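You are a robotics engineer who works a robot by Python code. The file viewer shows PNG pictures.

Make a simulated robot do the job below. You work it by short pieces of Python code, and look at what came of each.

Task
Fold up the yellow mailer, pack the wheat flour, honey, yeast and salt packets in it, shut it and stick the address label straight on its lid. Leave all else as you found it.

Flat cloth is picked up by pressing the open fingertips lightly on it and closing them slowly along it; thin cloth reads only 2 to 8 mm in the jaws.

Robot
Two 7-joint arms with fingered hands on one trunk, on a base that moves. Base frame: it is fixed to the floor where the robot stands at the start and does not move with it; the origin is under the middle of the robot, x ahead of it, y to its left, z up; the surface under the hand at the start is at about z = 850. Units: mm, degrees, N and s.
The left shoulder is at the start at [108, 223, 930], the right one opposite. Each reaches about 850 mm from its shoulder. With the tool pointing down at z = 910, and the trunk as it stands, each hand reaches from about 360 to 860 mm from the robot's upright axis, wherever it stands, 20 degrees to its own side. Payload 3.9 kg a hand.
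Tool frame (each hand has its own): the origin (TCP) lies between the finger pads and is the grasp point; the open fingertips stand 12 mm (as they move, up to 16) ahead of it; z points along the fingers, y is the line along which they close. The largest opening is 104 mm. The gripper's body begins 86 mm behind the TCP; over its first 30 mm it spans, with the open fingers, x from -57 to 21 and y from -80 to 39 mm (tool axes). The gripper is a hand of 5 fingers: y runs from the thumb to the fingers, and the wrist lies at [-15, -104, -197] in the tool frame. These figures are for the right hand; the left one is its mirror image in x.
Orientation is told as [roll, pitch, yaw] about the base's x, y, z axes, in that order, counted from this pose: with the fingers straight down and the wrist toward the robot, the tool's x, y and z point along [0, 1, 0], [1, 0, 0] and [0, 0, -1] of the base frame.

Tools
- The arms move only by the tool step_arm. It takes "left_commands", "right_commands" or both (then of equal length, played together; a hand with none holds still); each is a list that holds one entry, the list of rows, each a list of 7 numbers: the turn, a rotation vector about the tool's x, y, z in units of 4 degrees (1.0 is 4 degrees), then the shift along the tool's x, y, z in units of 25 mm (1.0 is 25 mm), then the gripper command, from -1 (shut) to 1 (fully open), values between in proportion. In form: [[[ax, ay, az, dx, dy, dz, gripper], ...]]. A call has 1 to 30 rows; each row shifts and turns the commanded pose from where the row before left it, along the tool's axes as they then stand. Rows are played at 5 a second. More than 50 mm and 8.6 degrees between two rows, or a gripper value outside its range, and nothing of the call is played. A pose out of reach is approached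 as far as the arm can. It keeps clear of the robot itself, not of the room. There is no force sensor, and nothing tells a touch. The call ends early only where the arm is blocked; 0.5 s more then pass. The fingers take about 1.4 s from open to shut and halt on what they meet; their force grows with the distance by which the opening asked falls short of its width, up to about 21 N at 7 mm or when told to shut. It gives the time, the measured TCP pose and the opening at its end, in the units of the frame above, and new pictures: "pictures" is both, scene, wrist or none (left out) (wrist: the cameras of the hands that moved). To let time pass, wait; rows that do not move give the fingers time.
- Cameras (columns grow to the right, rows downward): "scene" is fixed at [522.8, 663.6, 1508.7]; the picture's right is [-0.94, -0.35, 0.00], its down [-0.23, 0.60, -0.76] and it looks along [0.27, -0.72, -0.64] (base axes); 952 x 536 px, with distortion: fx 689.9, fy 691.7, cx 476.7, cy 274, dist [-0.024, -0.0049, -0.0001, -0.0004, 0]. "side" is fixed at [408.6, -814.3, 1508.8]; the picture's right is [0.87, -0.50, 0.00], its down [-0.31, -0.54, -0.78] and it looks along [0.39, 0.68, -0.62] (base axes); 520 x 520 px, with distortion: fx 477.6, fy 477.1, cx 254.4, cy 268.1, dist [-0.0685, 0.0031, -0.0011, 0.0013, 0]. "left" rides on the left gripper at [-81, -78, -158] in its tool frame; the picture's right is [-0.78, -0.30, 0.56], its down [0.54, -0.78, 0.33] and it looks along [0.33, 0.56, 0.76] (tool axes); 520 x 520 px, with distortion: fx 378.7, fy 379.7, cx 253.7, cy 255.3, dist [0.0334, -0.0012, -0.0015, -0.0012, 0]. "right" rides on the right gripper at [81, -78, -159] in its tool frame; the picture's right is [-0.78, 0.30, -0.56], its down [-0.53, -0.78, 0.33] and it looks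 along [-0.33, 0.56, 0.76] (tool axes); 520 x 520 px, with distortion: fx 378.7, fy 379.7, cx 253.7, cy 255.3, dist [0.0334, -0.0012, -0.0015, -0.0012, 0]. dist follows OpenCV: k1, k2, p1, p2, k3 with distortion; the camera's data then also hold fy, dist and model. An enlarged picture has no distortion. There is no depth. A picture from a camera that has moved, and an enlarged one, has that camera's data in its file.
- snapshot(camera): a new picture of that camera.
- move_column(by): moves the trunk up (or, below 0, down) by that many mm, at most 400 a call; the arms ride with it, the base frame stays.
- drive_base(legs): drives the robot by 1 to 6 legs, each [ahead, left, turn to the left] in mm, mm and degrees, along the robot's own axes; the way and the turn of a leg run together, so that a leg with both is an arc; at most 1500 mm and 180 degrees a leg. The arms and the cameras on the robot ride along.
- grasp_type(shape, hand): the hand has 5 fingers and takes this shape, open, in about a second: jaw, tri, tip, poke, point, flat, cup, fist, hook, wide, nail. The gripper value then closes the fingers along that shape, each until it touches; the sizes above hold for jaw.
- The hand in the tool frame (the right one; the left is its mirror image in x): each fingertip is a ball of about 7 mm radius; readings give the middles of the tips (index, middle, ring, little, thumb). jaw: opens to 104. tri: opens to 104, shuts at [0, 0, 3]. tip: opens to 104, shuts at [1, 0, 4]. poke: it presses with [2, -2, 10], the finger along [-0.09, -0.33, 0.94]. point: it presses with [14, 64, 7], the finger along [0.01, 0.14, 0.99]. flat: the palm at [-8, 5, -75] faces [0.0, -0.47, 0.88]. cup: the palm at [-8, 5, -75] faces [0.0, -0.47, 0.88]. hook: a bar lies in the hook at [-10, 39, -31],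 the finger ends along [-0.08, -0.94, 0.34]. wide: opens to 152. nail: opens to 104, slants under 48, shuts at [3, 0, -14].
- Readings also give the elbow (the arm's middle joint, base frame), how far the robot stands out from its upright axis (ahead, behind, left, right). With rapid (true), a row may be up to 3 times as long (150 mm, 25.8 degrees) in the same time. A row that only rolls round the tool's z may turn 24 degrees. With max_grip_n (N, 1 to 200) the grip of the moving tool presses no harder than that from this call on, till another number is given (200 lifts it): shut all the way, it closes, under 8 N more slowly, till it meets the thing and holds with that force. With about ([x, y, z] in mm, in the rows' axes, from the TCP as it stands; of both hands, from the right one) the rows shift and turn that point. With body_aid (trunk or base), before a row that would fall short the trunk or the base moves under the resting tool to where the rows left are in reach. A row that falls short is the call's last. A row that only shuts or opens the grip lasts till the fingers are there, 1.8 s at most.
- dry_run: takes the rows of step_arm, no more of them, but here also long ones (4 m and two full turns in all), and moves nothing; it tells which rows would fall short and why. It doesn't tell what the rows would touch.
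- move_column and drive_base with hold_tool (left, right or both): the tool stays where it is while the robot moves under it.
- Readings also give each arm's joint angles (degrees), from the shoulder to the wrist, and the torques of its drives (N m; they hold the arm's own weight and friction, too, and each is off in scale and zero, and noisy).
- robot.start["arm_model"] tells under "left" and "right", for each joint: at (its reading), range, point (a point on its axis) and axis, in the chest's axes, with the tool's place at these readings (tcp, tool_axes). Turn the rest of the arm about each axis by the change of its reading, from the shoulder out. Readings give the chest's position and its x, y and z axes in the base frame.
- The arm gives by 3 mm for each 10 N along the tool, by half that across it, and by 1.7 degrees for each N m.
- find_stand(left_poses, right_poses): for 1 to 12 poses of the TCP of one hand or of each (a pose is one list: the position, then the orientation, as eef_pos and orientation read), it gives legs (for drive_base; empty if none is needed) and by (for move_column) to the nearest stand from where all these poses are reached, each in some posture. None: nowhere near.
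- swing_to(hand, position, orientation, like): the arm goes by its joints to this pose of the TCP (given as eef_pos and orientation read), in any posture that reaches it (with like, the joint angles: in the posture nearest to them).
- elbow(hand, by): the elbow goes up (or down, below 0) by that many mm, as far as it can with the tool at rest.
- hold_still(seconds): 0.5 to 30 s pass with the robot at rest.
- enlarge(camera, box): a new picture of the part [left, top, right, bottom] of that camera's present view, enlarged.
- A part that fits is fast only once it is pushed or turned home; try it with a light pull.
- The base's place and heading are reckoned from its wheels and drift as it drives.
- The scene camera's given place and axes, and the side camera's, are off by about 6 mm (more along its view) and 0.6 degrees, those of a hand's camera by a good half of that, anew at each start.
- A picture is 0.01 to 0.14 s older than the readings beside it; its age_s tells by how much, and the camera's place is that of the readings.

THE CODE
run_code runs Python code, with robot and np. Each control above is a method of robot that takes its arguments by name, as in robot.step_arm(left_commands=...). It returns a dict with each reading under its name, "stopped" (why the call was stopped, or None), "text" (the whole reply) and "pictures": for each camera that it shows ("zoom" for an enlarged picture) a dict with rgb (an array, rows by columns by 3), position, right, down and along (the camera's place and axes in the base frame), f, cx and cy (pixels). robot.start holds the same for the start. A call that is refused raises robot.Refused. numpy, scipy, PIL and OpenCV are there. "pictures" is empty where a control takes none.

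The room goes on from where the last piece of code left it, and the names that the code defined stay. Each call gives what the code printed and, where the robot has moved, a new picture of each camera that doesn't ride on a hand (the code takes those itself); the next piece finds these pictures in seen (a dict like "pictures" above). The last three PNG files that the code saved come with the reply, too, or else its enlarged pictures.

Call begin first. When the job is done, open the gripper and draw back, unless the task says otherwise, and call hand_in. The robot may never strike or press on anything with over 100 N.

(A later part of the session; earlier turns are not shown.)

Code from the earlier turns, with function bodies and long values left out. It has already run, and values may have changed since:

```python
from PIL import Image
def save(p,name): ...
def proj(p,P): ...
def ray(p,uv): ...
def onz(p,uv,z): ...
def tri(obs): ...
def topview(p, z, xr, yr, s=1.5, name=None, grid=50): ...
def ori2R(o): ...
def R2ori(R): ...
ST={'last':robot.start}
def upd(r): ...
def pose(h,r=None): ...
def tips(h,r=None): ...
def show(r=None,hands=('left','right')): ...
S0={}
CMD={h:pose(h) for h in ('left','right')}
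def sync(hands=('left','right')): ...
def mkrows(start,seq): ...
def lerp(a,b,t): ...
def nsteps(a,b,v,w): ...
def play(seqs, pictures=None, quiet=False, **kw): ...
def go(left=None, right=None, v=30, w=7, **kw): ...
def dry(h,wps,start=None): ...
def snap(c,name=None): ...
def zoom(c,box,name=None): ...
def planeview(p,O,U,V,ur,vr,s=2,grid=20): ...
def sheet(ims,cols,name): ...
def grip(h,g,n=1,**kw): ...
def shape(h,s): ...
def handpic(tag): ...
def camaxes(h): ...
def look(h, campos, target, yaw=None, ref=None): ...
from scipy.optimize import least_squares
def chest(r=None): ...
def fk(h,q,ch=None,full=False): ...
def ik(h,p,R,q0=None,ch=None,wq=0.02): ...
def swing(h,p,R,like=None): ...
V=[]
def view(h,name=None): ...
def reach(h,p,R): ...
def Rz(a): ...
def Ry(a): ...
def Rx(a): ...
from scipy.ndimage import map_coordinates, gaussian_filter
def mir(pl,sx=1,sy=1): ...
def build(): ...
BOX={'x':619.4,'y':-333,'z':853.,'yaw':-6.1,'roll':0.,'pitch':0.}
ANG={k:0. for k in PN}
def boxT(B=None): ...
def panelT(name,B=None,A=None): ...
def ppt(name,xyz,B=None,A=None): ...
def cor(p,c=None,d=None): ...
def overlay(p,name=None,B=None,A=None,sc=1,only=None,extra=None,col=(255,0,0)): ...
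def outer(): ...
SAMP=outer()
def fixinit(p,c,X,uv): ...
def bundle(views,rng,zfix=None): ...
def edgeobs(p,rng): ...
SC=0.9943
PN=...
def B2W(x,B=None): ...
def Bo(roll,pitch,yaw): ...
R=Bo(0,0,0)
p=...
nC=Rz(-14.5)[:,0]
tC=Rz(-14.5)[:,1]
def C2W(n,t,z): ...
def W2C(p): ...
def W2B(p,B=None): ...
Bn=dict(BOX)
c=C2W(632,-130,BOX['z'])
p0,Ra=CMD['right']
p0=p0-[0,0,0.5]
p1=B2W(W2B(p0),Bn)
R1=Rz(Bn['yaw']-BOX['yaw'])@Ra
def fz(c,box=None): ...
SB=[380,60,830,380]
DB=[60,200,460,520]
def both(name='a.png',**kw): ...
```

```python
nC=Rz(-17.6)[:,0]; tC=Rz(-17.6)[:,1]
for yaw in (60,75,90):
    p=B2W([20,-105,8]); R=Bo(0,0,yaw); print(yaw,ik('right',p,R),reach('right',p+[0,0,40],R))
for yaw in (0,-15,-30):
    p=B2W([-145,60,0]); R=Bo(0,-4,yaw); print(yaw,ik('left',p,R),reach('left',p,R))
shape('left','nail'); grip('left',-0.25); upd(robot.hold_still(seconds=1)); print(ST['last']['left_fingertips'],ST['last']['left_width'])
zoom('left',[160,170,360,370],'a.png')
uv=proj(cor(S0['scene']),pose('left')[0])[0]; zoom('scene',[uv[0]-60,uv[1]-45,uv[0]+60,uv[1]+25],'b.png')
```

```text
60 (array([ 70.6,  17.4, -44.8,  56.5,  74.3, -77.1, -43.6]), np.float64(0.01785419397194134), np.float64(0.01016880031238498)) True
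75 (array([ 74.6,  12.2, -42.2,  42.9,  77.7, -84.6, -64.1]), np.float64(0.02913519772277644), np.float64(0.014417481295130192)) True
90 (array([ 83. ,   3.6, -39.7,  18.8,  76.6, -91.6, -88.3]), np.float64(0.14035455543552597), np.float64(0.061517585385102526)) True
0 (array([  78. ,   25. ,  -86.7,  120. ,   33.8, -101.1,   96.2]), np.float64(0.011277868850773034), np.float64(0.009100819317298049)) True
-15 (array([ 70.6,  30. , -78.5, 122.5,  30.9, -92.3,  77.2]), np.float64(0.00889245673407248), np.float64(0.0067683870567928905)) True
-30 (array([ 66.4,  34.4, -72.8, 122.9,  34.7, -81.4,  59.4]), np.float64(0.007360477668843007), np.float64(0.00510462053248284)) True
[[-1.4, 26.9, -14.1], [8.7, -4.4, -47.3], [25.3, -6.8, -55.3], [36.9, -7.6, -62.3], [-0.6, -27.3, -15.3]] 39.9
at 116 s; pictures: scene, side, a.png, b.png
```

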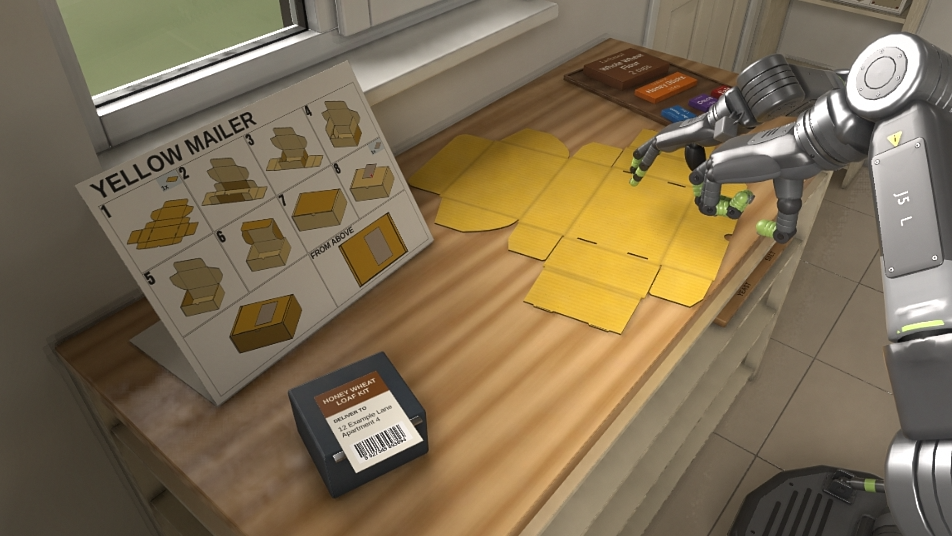

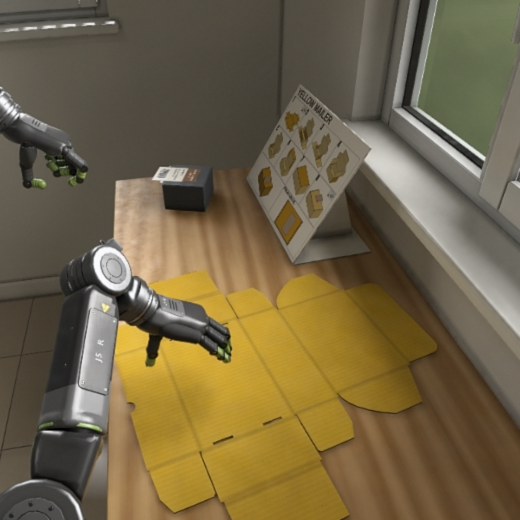

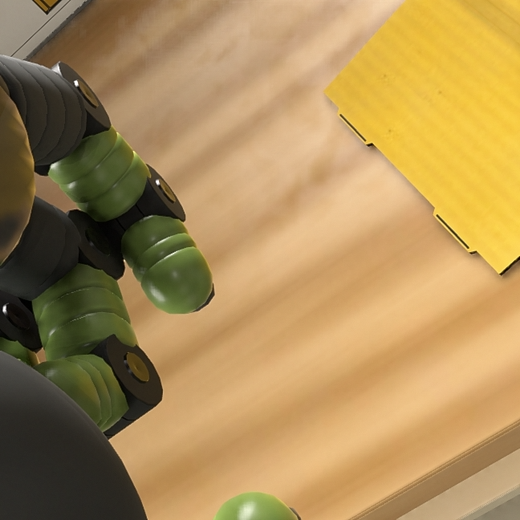

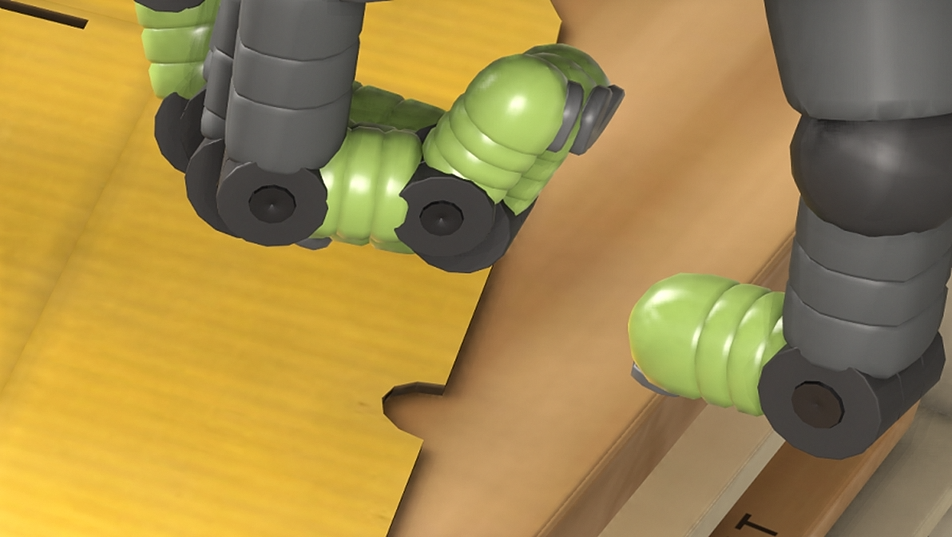

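```python
def trim(h,k=0.7,wait=True):
    if wait: upd(robot.hold_still(seconds=0.5))
    CMD[h]=lerp(CMD[h],pose(h),k)
def tq(h): return np.array(ST['last'][h+'_joint torques'])
def tipsB(h): return W2B(tips(h))
grip('right',1)
Rh=Bo(0,0,70); ph=B2W([25,-105,10.3])
go(right=[(ph+[0,0,60],Rh),(ph+[0,0,15],Rh)]); trim('right'); t0=tq('right')
go(right=(ph-[0,0,5],Rh),v=6); print(tq('right')-t0, tipsB('right'))
def attip(h,R,X,i,T=None):
    T=np.array(ST['last'][h+'_fingertips'][i]) if T is None else np.array(T)
    return np.array(X)-R@T,R
RL=Bo(0,-6,-10); TT=np.array(ST['last']['left_fingertips'][4])
go(left=[attip('left',RL,B2W([-176,65,120]),4),attip('left',RL,B2W([-176,65,14]),4)]); trim('left')
for z in (10,8,6.5,5,3.5,2):
    go(left=attip('left',RL,B2W([-176,65,z]),4,TT),quiet=True); print(z,tipsB('left')[[4,0]].ravel(),tq('left'))
zoom('left',[160,200,400,440],'a.png')
```

```text
right at [ 635.6 -438.8  880.2] [-0.2  0.3 63.5] err [-1.5  0.   1.6] 0.6 deg w 97.8
right at [ 636.2 -437.6  863.5] [-0.1 -0.6 64. ] err [-0.9  1.2  4.9] 0.6 deg w 97.4
[-4.1 -0.9 -1.8 -1.1 -0.4 -0.3 -0.1] [[  38.4  -49.1    8.4]
 [  54.1  -52.6    5.9]
 [  69.5  -57.6   11.2]
 [  83.6  -65.4   30.3]
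 [   4.5 -159.2    7.1]]
left at [ 485.5 -257.7  856.3] [ -0.1  -5.7 -16.3] err [ 2.6 -1.7  1.4] 0.4 deg w 39.9
10 [-177.7   65.8    9.7 -124.5   56.    14.3] [11.5  0.8  7.5  1.4 -0.9  0.1  0. ]
8 [-177.2   64.2    6.6 -124.1   54.4   11.2] [12.3  0.6  7.9  1.8 -0.8  0.1  0. ]
6.5 [-176.5   64.1    7.  -123.4   54.3   11.6] [11.2  1.1  7.7  1.9 -0.9  0.1  0. ]
5 [-177.2   65.3    4.5 -124.1   55.4    9.1] [11.2  1.   7.7  1.7 -0.9  0.1 -0.1]
3.5 [-177.    64.8    4.  -123.9   54.9    8.6] [10.7  0.4  8.   1.4 -0.7  0.   0.1]
2 [-177.    65.1    4.1 -123.8   55.2    8.7] [ 9.9  0.5  6.3  1.3 -0.4  0.1 -0.1]
at 133 s; pictures: scene, side, a.png
```

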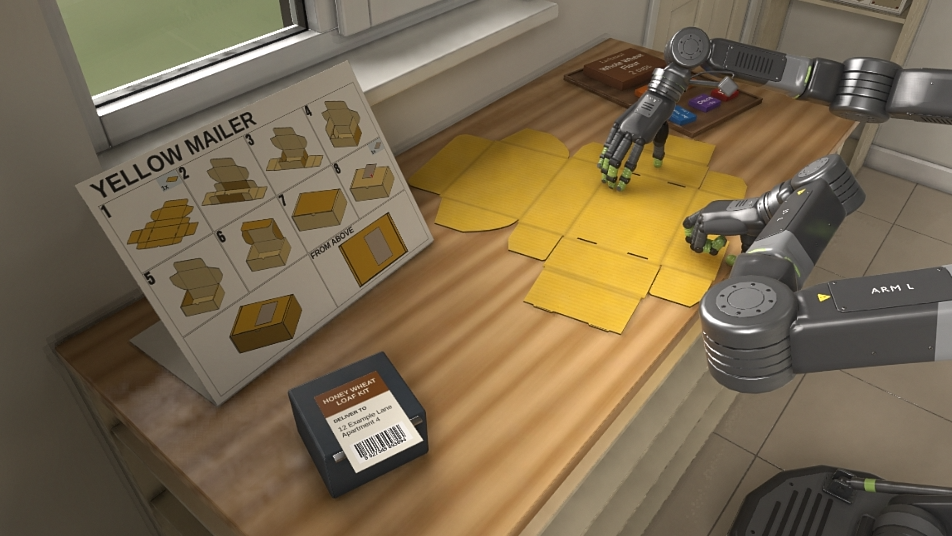

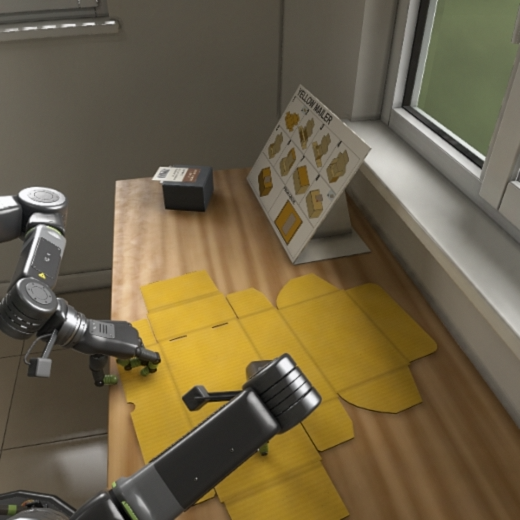

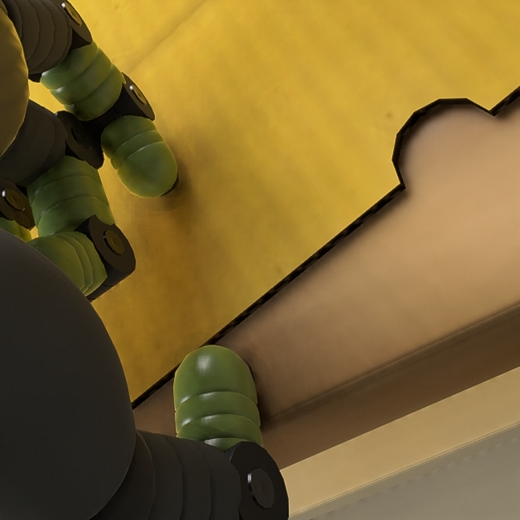

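```python
ims=[]
for X,z in ((-170,2.3),(-166,2.3),(-163,2.3)):
    go(left=attip('left',RL,B2W([X,65,z]),4,TT),v=3,quiet=True); print(X,tipsB('left')[[4,0]].ravel(),tq('left'))
    ims.append(Image.fromarray(zoom('left',[160,200,400,440])['rgb']))
sheet(ims,3,'a.png')
```

```text
-170 [-173.2   60.     3.3 -117.4   53.4    8.6] [ 9.9  1.   6.3  0.4 -0.8  0.2  0. ]
-166 [-168.1   59.6    4.1 -114.1   52.3    9. ] [10.5  1.8  7.  -0.1 -1.2 -0.1 -0.1]
-163 [-166.    61.6    3.7 -112.    54.2    8.5] [11.5  1.9  7.2 -0.4 -1.4  0.2  0. ]
at 139 s; pictures: scene, side, a.png
```

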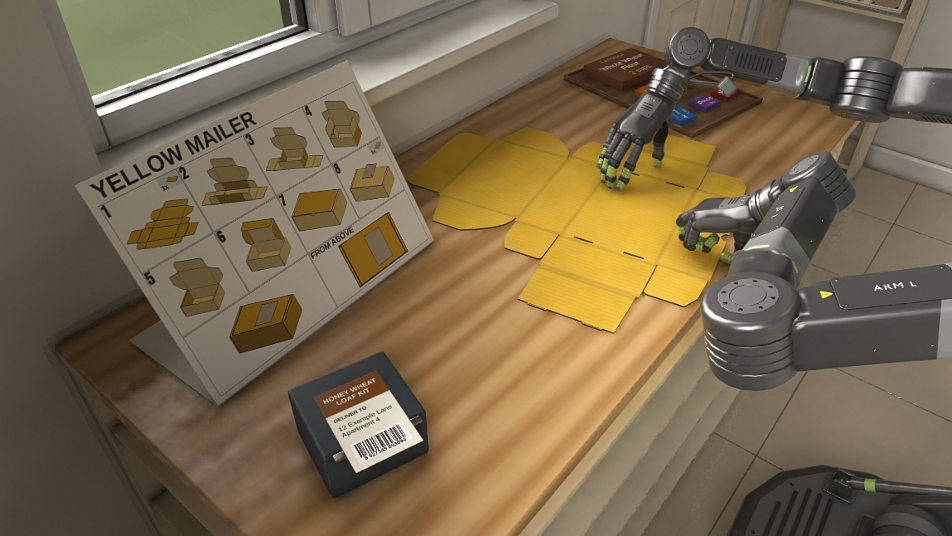

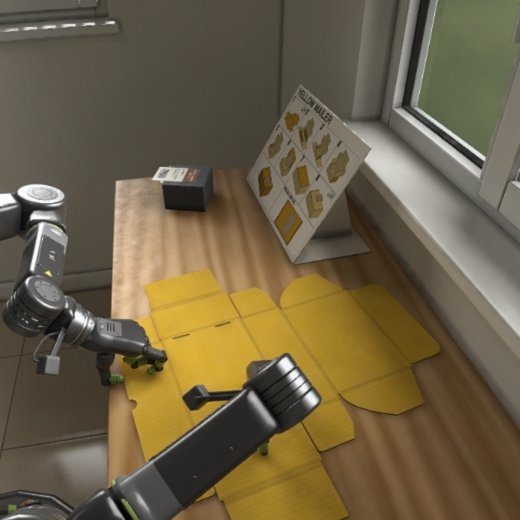

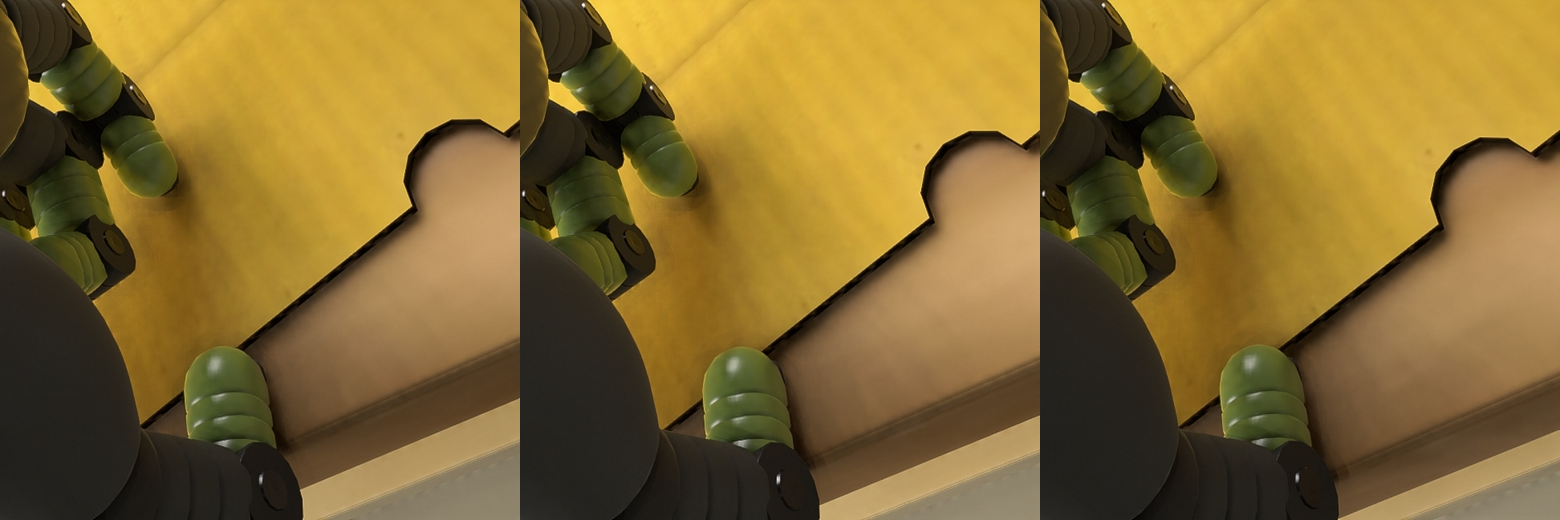

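```python
ims=[]
for X,z in ((-163,8),(-161.5,15),(-158.5,25)):
    go(left=attip('left',RL,B2W([X,65,z]),4,TT),v=3,quiet=True); print(X,tipsB('left')[[4,0]].ravel(),tq('left'))
    ims.append(Image.fromarray(zoom('left',[160,200,400,440])['rgb']))
sheet(ims,3,'a.png')
```

```text
-163 [-165.3   61.9    6.9 -111.5   54.9   12.6] [12.5  1.   9.2  0.7 -1.5  0.1  0.1]
-161.5 [-161.1   63.3   16.1 -108.4   54.6   20.6] [12.1  0.3  8.5  1.6 -0.7 -0.1 -0.1]
-158.5 [-159.3   63.    24.5 -106.    54.4   30.1] [11.6  0.9  8.4  1.4 -0.9 -0.   0. ]
at 145 s; pictures: scene, side, a.png
```

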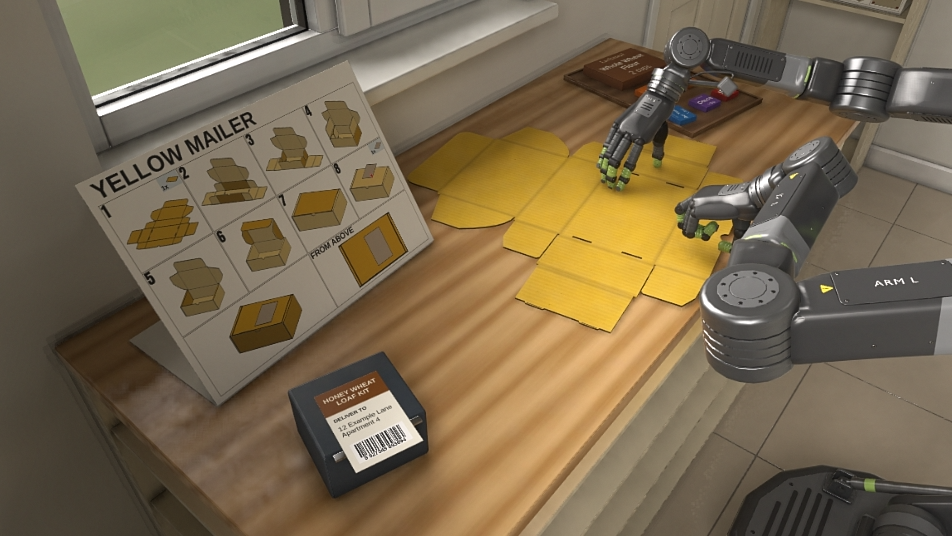

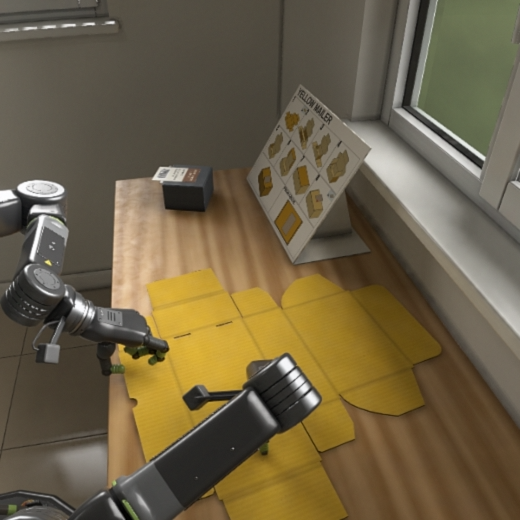

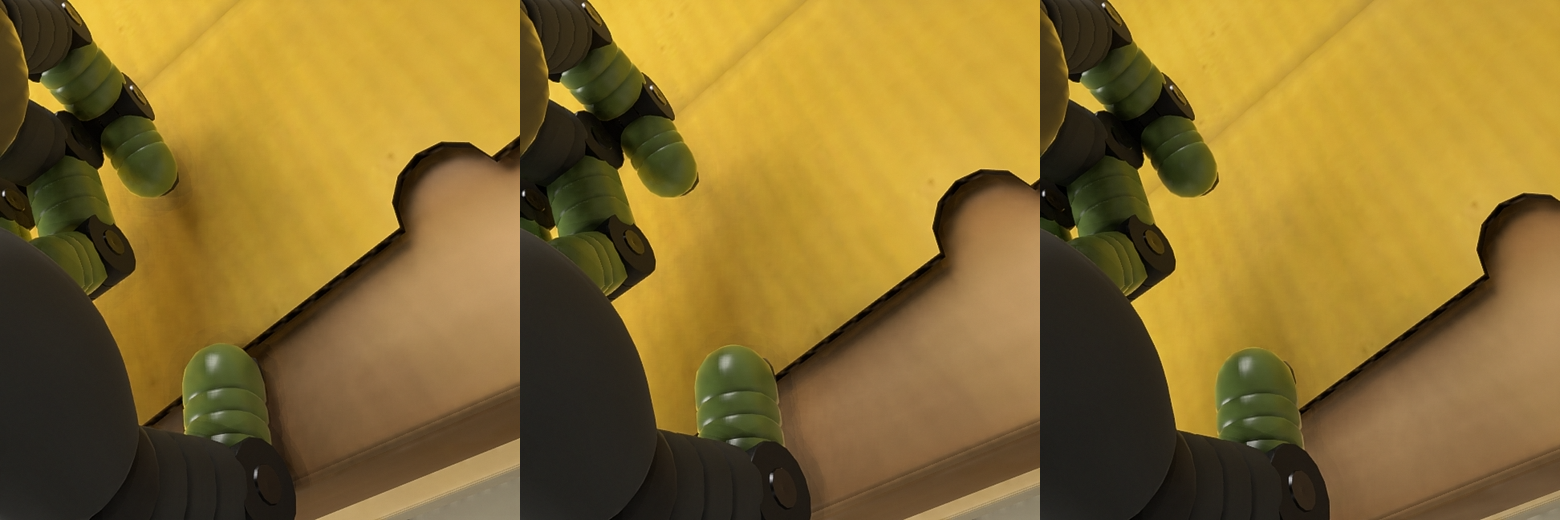

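```python
SPAN={0:'front',1:'tuck',2:'tuck',3:'bear',4:'fear',5:'bear',6:'fear',7:'inner',8:'inner',9:'inner',10:'dust',11:'dust'}
OFF=np.array([0.6,0.1,0.7,0.3,0.4,-1.1,-0.8,-0.4,0.,-0.9,-0.7,0.6])
SM=[]
for j,x,n in SAMP:
    k=SPAN[j]
    if k not in('front','tuck'): k+='L' if x[1]>0 else 'R'
    SM.append((k,x*SC+n*OFF[j],n))
def eobs(p,rng,skip=()):
    im=np.asarray(p['rgb']).astype(float); Y=gaussian_filter(im[...,1]-im[...,2],0.6); Q=gaussian_filter((im[...,1]-im[...,2])/(im[...,0]+5),0.8); out=[]
    ts=np.arange(-rng,rng+.01,0.2)
    for i,(k,x,n) in enumerate(SM):
        if k in skip: continue
        uv=proj(p,ppt(k,x+ts[:,None]*n))
        if uv.min()<3 or uv[:,0].max()>im.shape[1]-4 or uv[:,1].max()>im.shape[0]-4: continue
        y=map_coordinates(Y,uv[:,::-1].T,order=1); q=map_coordinates(Q,uv[:,::-1].T,order=1); rr=map_coordinates(im[...,0]-im[...,2],uv[:,::-1].T,order=1)
        if q[0]<0.42 or q[0]>0.8 or q[0]-q[-1]<0.12 or rr[-1]<25: continue
        g=-np.gradient(gaussian_filter(y,2)); m=np.argmax(g)
        if 2<m<len(ts)-3: out.append((i,uv[m]))
    return out
def fit(pts=(),views=(),free=('x','y','yaw'),rng=10,skip=(),iters=2):
    # pts: (picture,panel,(x,y[,z]),(u,v))
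    for it in range(iters if views else 1):
        obs=[eobs(p,rng if it==0 else max(7,rng*0.6),skip) for p in views]
        x0=np.array([BOX[k] if k in BOX else ANG[k] for k in free],float)
        def un(x):
            B=dict(BOX);A=dict(ANG)
            for k,v in zip(free,x): (B if k in B else A)[k]=float(v)
            return B,A
        def f(x):
            B,A=un(x); T={k:panelT(k,B,A) for k in PN}; res=[]
            for p,k,xy,uv in pts:
                X=T[k][0]@np.r_[xy,0][:3]+T[k][1]; res.append(proj(p,X)[0]-uv)
            for p,ob in zip(views,obs):
                if not ob: continue
                X=np.array([T[SM[i][0]][0]@np.r_[SM[i][1],0]+T[SM[i][0]][1] for i,_ in ob]); D=np.array([T[SM[i][0]][0]@np.array([-SM[i][2][1],SM[i][2][0],0]) for i,_ in ob])
                u0=proj(p,X); ut=proj(p,X+D)-u0; ut/=np.linalg.norm(ut,axis=1)[:,None]; e=np.array([u for _,u in ob])-u0
                res.append(e[:,0]*ut[:,1]-e[:,1]*ut[:,0])
            res.append((x-x0)*0.01); return np.concatenate(res)
        s=least_squares(f,x0,loss='soft_l1' if pts else 'cauchy',f_scale=2. if (it==0) else 1.); B,A=un(s.x); BOX.update(B); ANG.update(A)
    print({k:round(float(v),1) for k,v in zip(free,s.x)},'n',[len(o) for o in obs],'med res %.2f'%np.median(np.abs(s.fun[:-len(free)])), s.fun[:2*len(pts)] if pts else '')
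a=fz('scene',SB); b=fz('side',DB); c=fz('left')
fit(views=[a,b,c],rng=15,free=('x','y','yaw','front'),iters=3)
sheet([overlay(a),overlay(b)],2,'a.png')
fz('side',[90,310,200,440]); save(_:=fz('side',[90,310,200,440]),'b.png'); save(fz('scene',[620,240,740,320]),'c.png')
```

```text
{'x': 628.5, 'y': -330.8, 'yaw': -7.7, 'front': -2.4} n [112, 112, 26] med res 0.16
at 150 s; pictures: a.png, b.png, c.png
```

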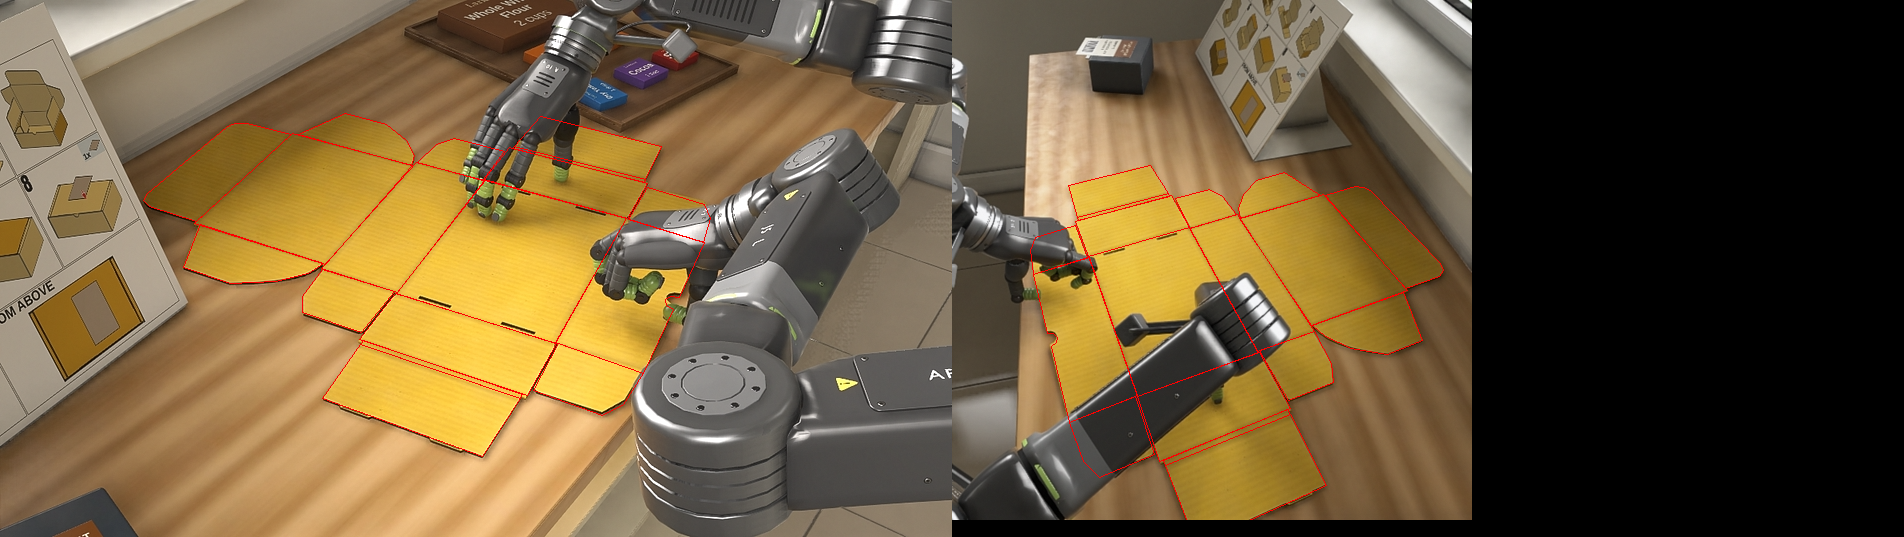

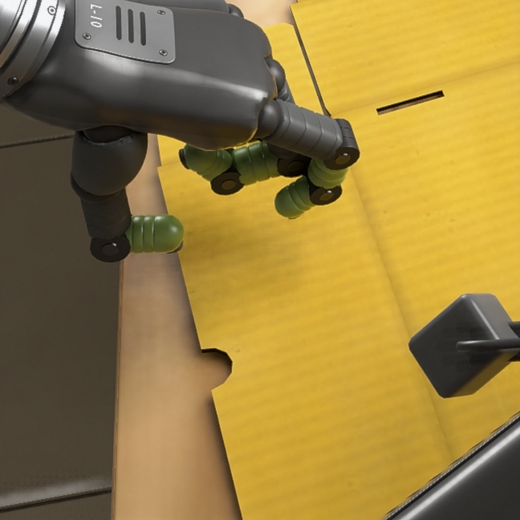

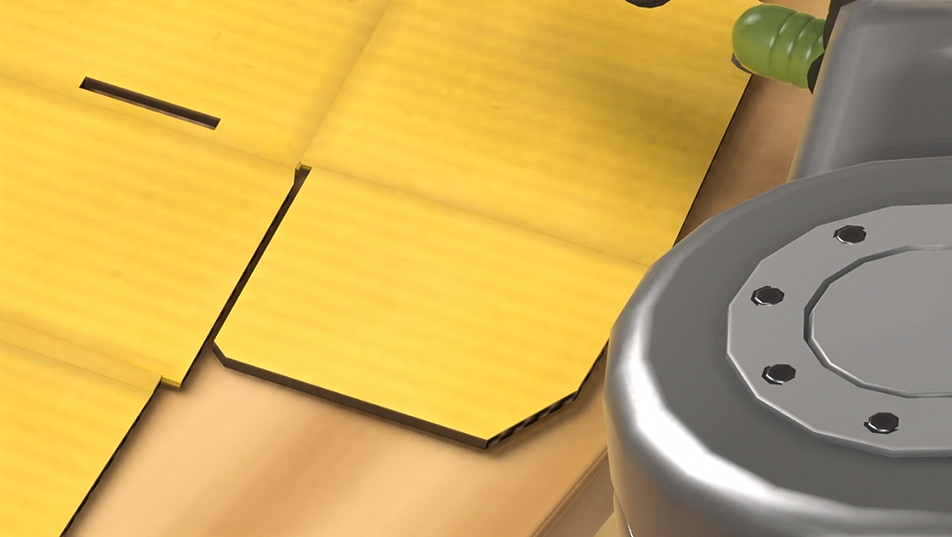

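```python
ANG['front']=0
go(left=(CMD['left'][0]+[0,0,100],None))
P=np.array([620,60,1080.]); c=np.array(cor(S0['scene'])['position']); xax=(c-P)/np.linalg.norm(c-P)
yax=np.array([1,0,0.]); yax-=xax*(yax@xax); yax/=np.linalg.norm(yax); Rv=np.stack([xax,yax,np.cross(xax,yax)],1)
print(R2ori(Rv),ik('left',P,Rv))
if reach('left',P,Rv):
    go(left=(P,Rv)); ims=[]
    for g in (0.3,-0.1,-0.4,-0.7):
        grip('left',g); upd(robot.hold_still(seconds=0.6))
        p,R=pose('left'); uv=proj(cor(S0['scene']),p+R@[0,0,-15])[0]; z=fz('scene',[uv[0]-80,uv[1]-45,uv[0]+80,uv[1]+45])
        ims.append(planeview(z,p,R[:,1],R[:,2],(-65,65),(-45,20),6,grid=10)); print(g,ST['last']['left_fingertips'],ST['last']['left_width'])
    sheet(ims,2,'a.png')
```

```text
left at [ 499.5 -257.   965.5] [  0.2  -6.1 -15.7] err [-0.8  0.8 -0.4] 0.4 deg w 40.2
[35.5 -4.4  6.1] (array([ 122.8,   53.4, -102.6,  106.9,   55.8, -107.3,   50.7]), np.float64(0.007420844344945141), np.float64(0.004463905318123269))
left at [ 617.7   60.8 1079.6] [35.5 -4.5  6.5] err [-2.3  0.8 -0.4] 0.4 deg w 40.2
0.3 [[-0.1, 41.4, 0.7], [8.7, -4.4, -47.3], [25.3, -6.8, -55.3], [36.9, -7.6, -62.3], [2.2, -40.5, 0.0]] 66.7
-0.1 [[-0.6, 30.3, -14.6], [9.0, -4.3, -46.8], [25.3, -6.8, -55.3], [36.4, -7.6, -61.9], [-0.7, -30.7, -14.0]] 47.3
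-0.4 [[-1.6, 23.0, -14.6], [9.0, -4.3, -46.8], [25.4, -8.1, -54.7], [35.7, -8.2, -60.6], [-0.7, -23.9, -15.2]] 31.0
-0.7 [[-3.5, 16.1, -14.0], [9.6, -4.3, -47.1], [25.6, -6.8, -54.7], [37.0, -7.9, -61.4], [-2.9, -16.0, -14.8]] 16.2
at 167 s; pictures: scene, side, a.png
```

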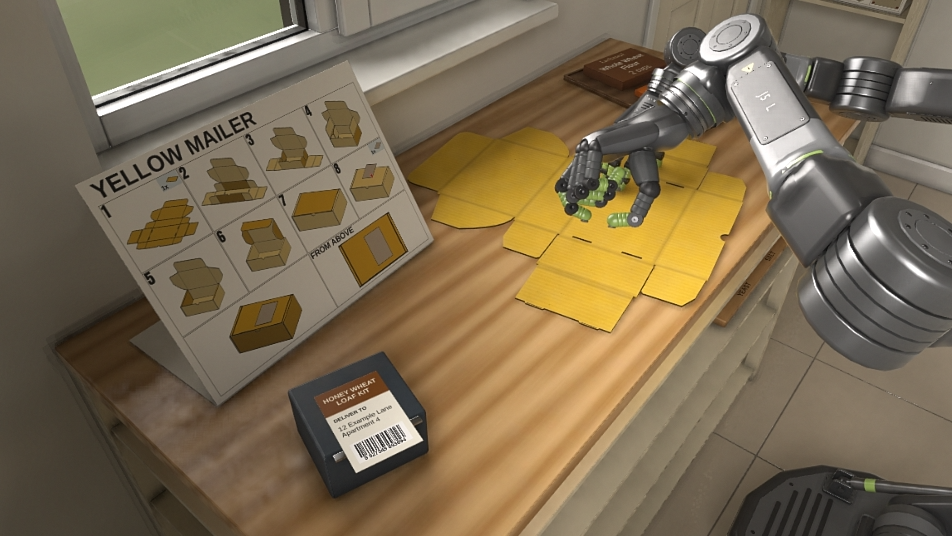

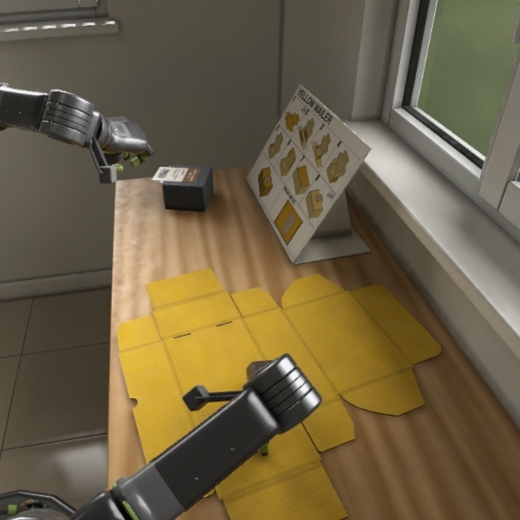

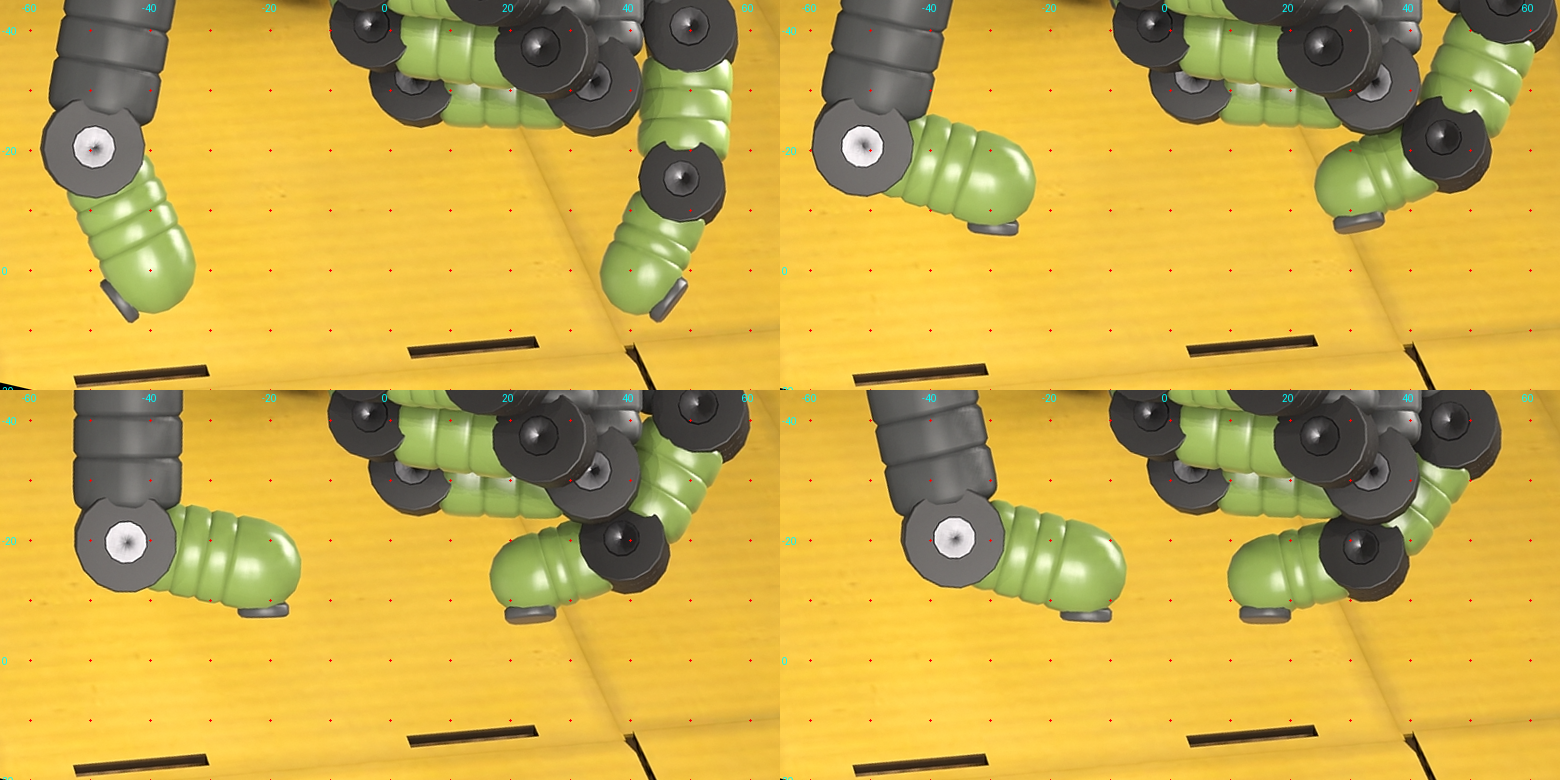

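```python
go(right=(CMD['right'][0]+[0,0,80],None))
shape('left','poke'); shape('right','poke'); upd(robot.hold_still(seconds=0.7))
TP={h:np.array(ST['last'][h+'_fingertips'][0]) for h in('left','right')}; print(TP)
Bn=dict(BOX); c=C2W(627.6,-105,BOX['z']); Bn.update(x=c[0],y=c[1],yaw=-17.6)
Rl=Bo(0,-20,-5); Rr=Bo(0,-20,-5)
L=lambda X,z:attip('left',Rl,B2W([X,255,z]),0,TP['left']); Rr_=lambda X,z:attip('right',Rr,B2W([X,-250,z]),0,TP['right'])
print(reach('left',*L(90,5)),reach('right',*Rr_(90,5)))
go(left=[L(90,120),L(90,15)],right=[Rr_(90,120),Rr_(90,15)]); trim('left'); trim('right',wait=False)
go(left=L(90,3),right=Rr_(90,3),v=5); print(tipsB('left')[0],tipsB('right')[0])
a,b=both()
```

```text
right at [ 635.8 -437.5  939.3] [ 0.2 -0.1 63.9] err [-1.3  1.3  0.7] 0.2 deg w 98.1
{'left': array([-2.9,  0.5,  3.7]), 'right': array([2.8, 0.1, 3. ])}
True True
left at [748.8 -85.8 872.3] [ -0.2 -19.9 -12.3] err [-1.8  1.1  0.7] 0.4 deg w 0.2
right at [ 681.9 -593.7  872.7] [  0.2 -20.  -12.6] err [-0.7 -0.6  1.6] 0.2 deg w 0.0
left at [750.6 -86.3 858.5] [  0.  -20.5 -12.8] err [ 0.   0.6 -1.1] 0.5 deg w 0.2
right at [ 681.5 -592.9  859.1] [  0.2 -20.  -12.6] err [-1.1  0.2  0. ] 0.2 deg w 0.0
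[ 90.  255.6   1.9] [  88.8 -250.     3. ]
at 179 s; pictures: scene, side, a.png
```

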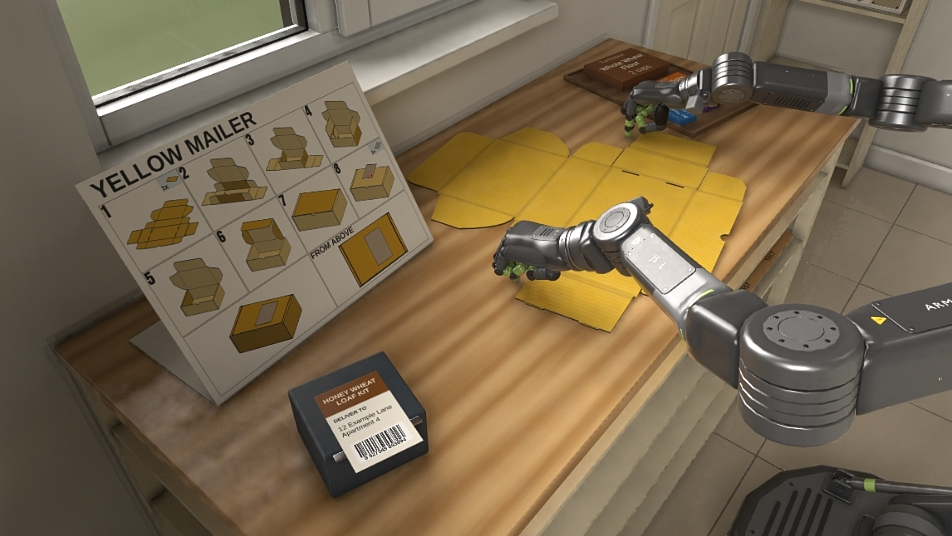

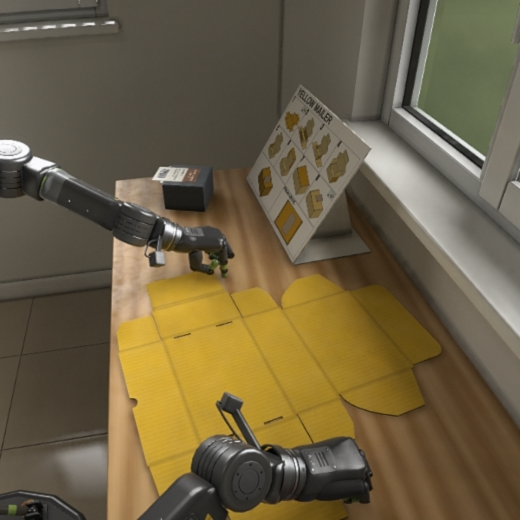

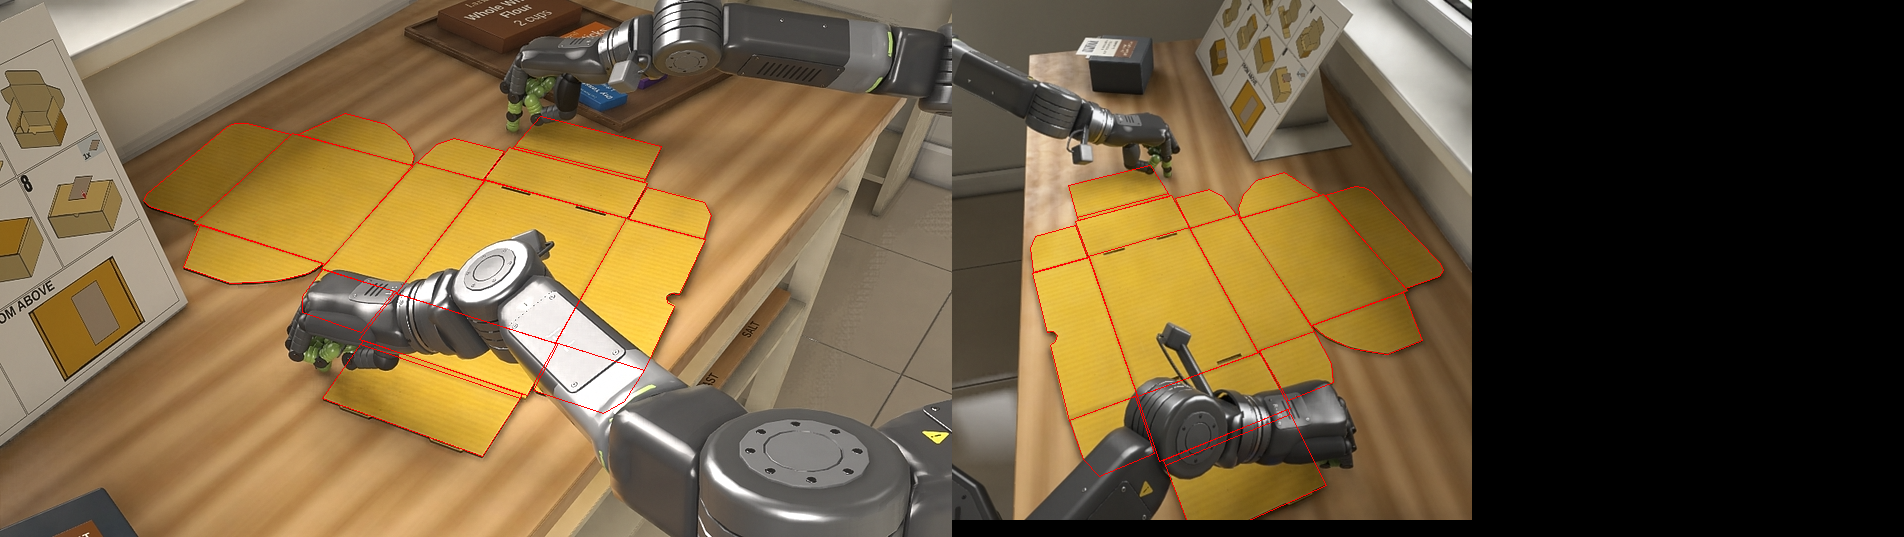

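```python
l0=L(80.5,3.2); r0=Rr_(80.5,3.0)
def carry(ps,Bn): return B2W(W2B(ps[0]),Bn),Rz(Bn['yaw']-BOX['yaw'])@ps[1]
go(left=[l0,carry(l0,Bn)],right=[r0,carry(r0,Bn)],v=6,w=1.5); BOX.update(Bn)
go(left=(CMD['left'][0]+nC*6+[0,0,30],None),right=(CMD['right'][0]+nC*6+[0,0,30],None))
a=fz('scene',SB); b=fz('side',DB); fit(views=[a,b],rng=20,iters=3); sheet([overlay(a),overlay(b)],2,'a.png'); print(W2C(B2W([0,0,0])))
```

```text
left at [720.  -67.  860.5] [  0.2 -20.2 -22.5] err [0.2 0.8 0.7] 0.3 deg w 0.2
right at [ 566.6 -553.   859.9] [  0.  -20.  -22.7] err [1.1 1.6 0.8] 0.1 deg w 0.0
left at [725.5 -68.5 889.1] [ -0.1 -20.2 -22.4] err [-0.   1.1 -0.7] 0.3 deg w 0.2
right at [ 571.5 -556.3  889.4] [ -0.  -20.  -22.6] err [0.3 0.2 0.3] 0.0 deg w 0.0
{'x': 568.4, 'y': -294.8, 'yaw': -17.5} n [119, 93] med res 0.13 
[ 630.9 -109.2  853.3]
at 185 s; pictures: scene, side, a.png
```

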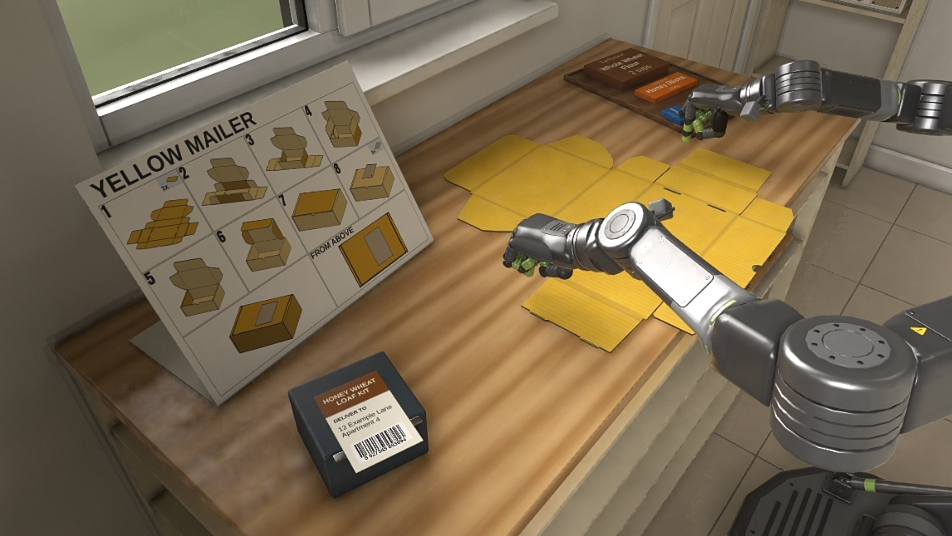

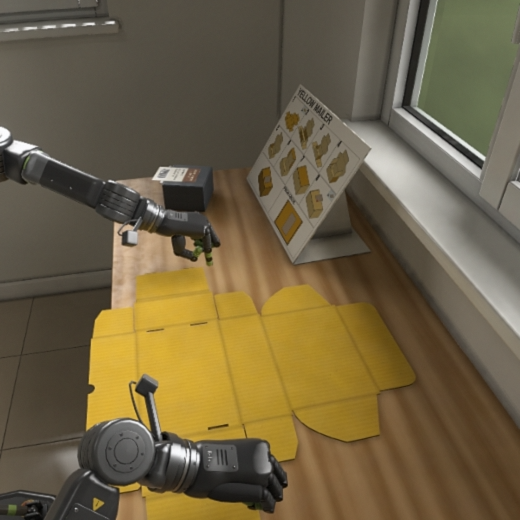

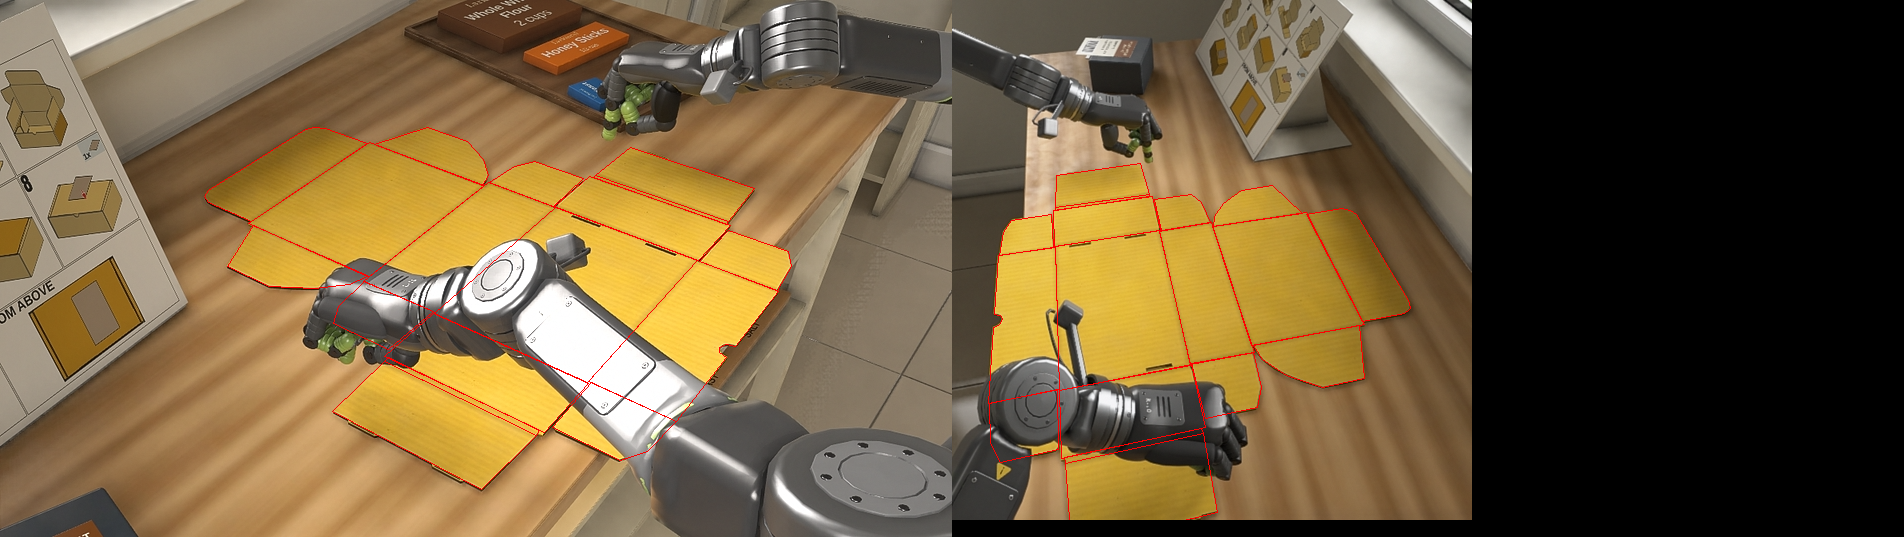

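```python
go(left=(CMD['left'][0]+[0,0,60],None),right=(CMD['right'][0]+[0,0,60],None))
shape('right','jaw'); shape('left','nail'); grip('left',-0.12); upd(robot.hold_still(seconds=0.5))
TT=np.array(ST['last']['left_fingertips'][4]); print(TT)
Rh=Bo(0,0,72); ph=B2W([20,-88,10.3])
def frontpose(th,r=70,off=8.5,Y=32,pitch=None,yaw=-15):
    t=np.radians(th); X=-79.5-r*np.cos(t)-off*np.sin(t); Z=-1.5+r*np.sin(t)-off*np.cos(t)
    pitch=np.interp(th,[0,70],[-28,-5]) if pitch is None else pitch
    return attip('left',Bo(0,pitch,yaw),B2W([X,Y,Z]),4,TT)
for th in (0,45,90,135): print(th,ik('left',*frontpose(th)))
s0=frontpose(0,r=100,off=13)
print(reach('left',*s0))
go(right=[(ph+[0,0,70],Rh),(ph+[0,0,15],Rh)],left=[(s0[0]+[0,0,110],s0[1]),(s0[0]+[0,0,40],s0[1])]); trim('right'); trim('left',wait=False); t0=tq('right')
go(right=(ph-[0,0,7],Rh),v=6); print(tq('right')-t0)
go(left=[s0,frontpose(0,r=70,off=12)],v=10); print(tipsB('left'))
zoom('left',[130,170,430,470],'a.png')
```

```text
left at [725.3 -68.2 950.4] [  0.  -20.2 -22.4] err [-0.2  1.4  0.6] 0.3 deg w 0.2
right at [ 572.5 -555.8  949.8] [ -0.1 -20.  -22.6] err [1.3 0.7 0.7] 0.1 deg w 0.0
[ -1.1 -31.6 -14.8]
0 (array([ 67.3,  43.3, -96.1, 136.2,  -7. , -76.6,  86.2]), np.float64(0.017889224725865578), np.float64(0.007759812906287547))
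45 (array([ 89.5,  40.4, -96.8, 132.9,  29.7, -75.4,  83.7]), np.float64(0.013424226048351707), np.float64(0.0069293399337863855))
90 (array([ 99.2,  36.8, -97.6, 119.3,  50. , -68.2,  74.1]), np.float64(0.005314139997157656), np.float64(0.0034956770222819684))
135 (array([ 97. ,  33.6, -97.8, 107.7,  50.9, -62.4,  67.6]), np.float64(0.003319364218701889), np.float64(0.0025006519511154355))
True
left at [ 487.  -201.8  949.4] [ -0.2 -26.7 -30.8] err [50.2 26.3 68.8] 2.1 deg w 46.0
right at [ 561.9 -396.8  935.3] [-1.2 -1.4 48.2] err [  0.9 -12.   56.7] 6.6 deg w 97.8
right at [ 562.3 -388.7  874.1] [-0.2 -0.3 52.5] err [ 1.3 -3.9 17.5] 2.0 deg w 97.8
[-0.4  0.1  0.2  0.7  0.1 -0.1  0. ]
left at [ 480.9 -231.1  863.4] [  0.1 -27.6 -31.9] err [15.4  6.  21.8] 0.8 deg w 46.1
[[ -83.1   28.2   36.8]
 [-125.3   49.4   50. ]
 [-126.7   66.4   55.5]
 [-128.6   78.    61.3]
 [-136.7   42.     8.6]]
at 201 s; pictures: scene, side, a.png
```

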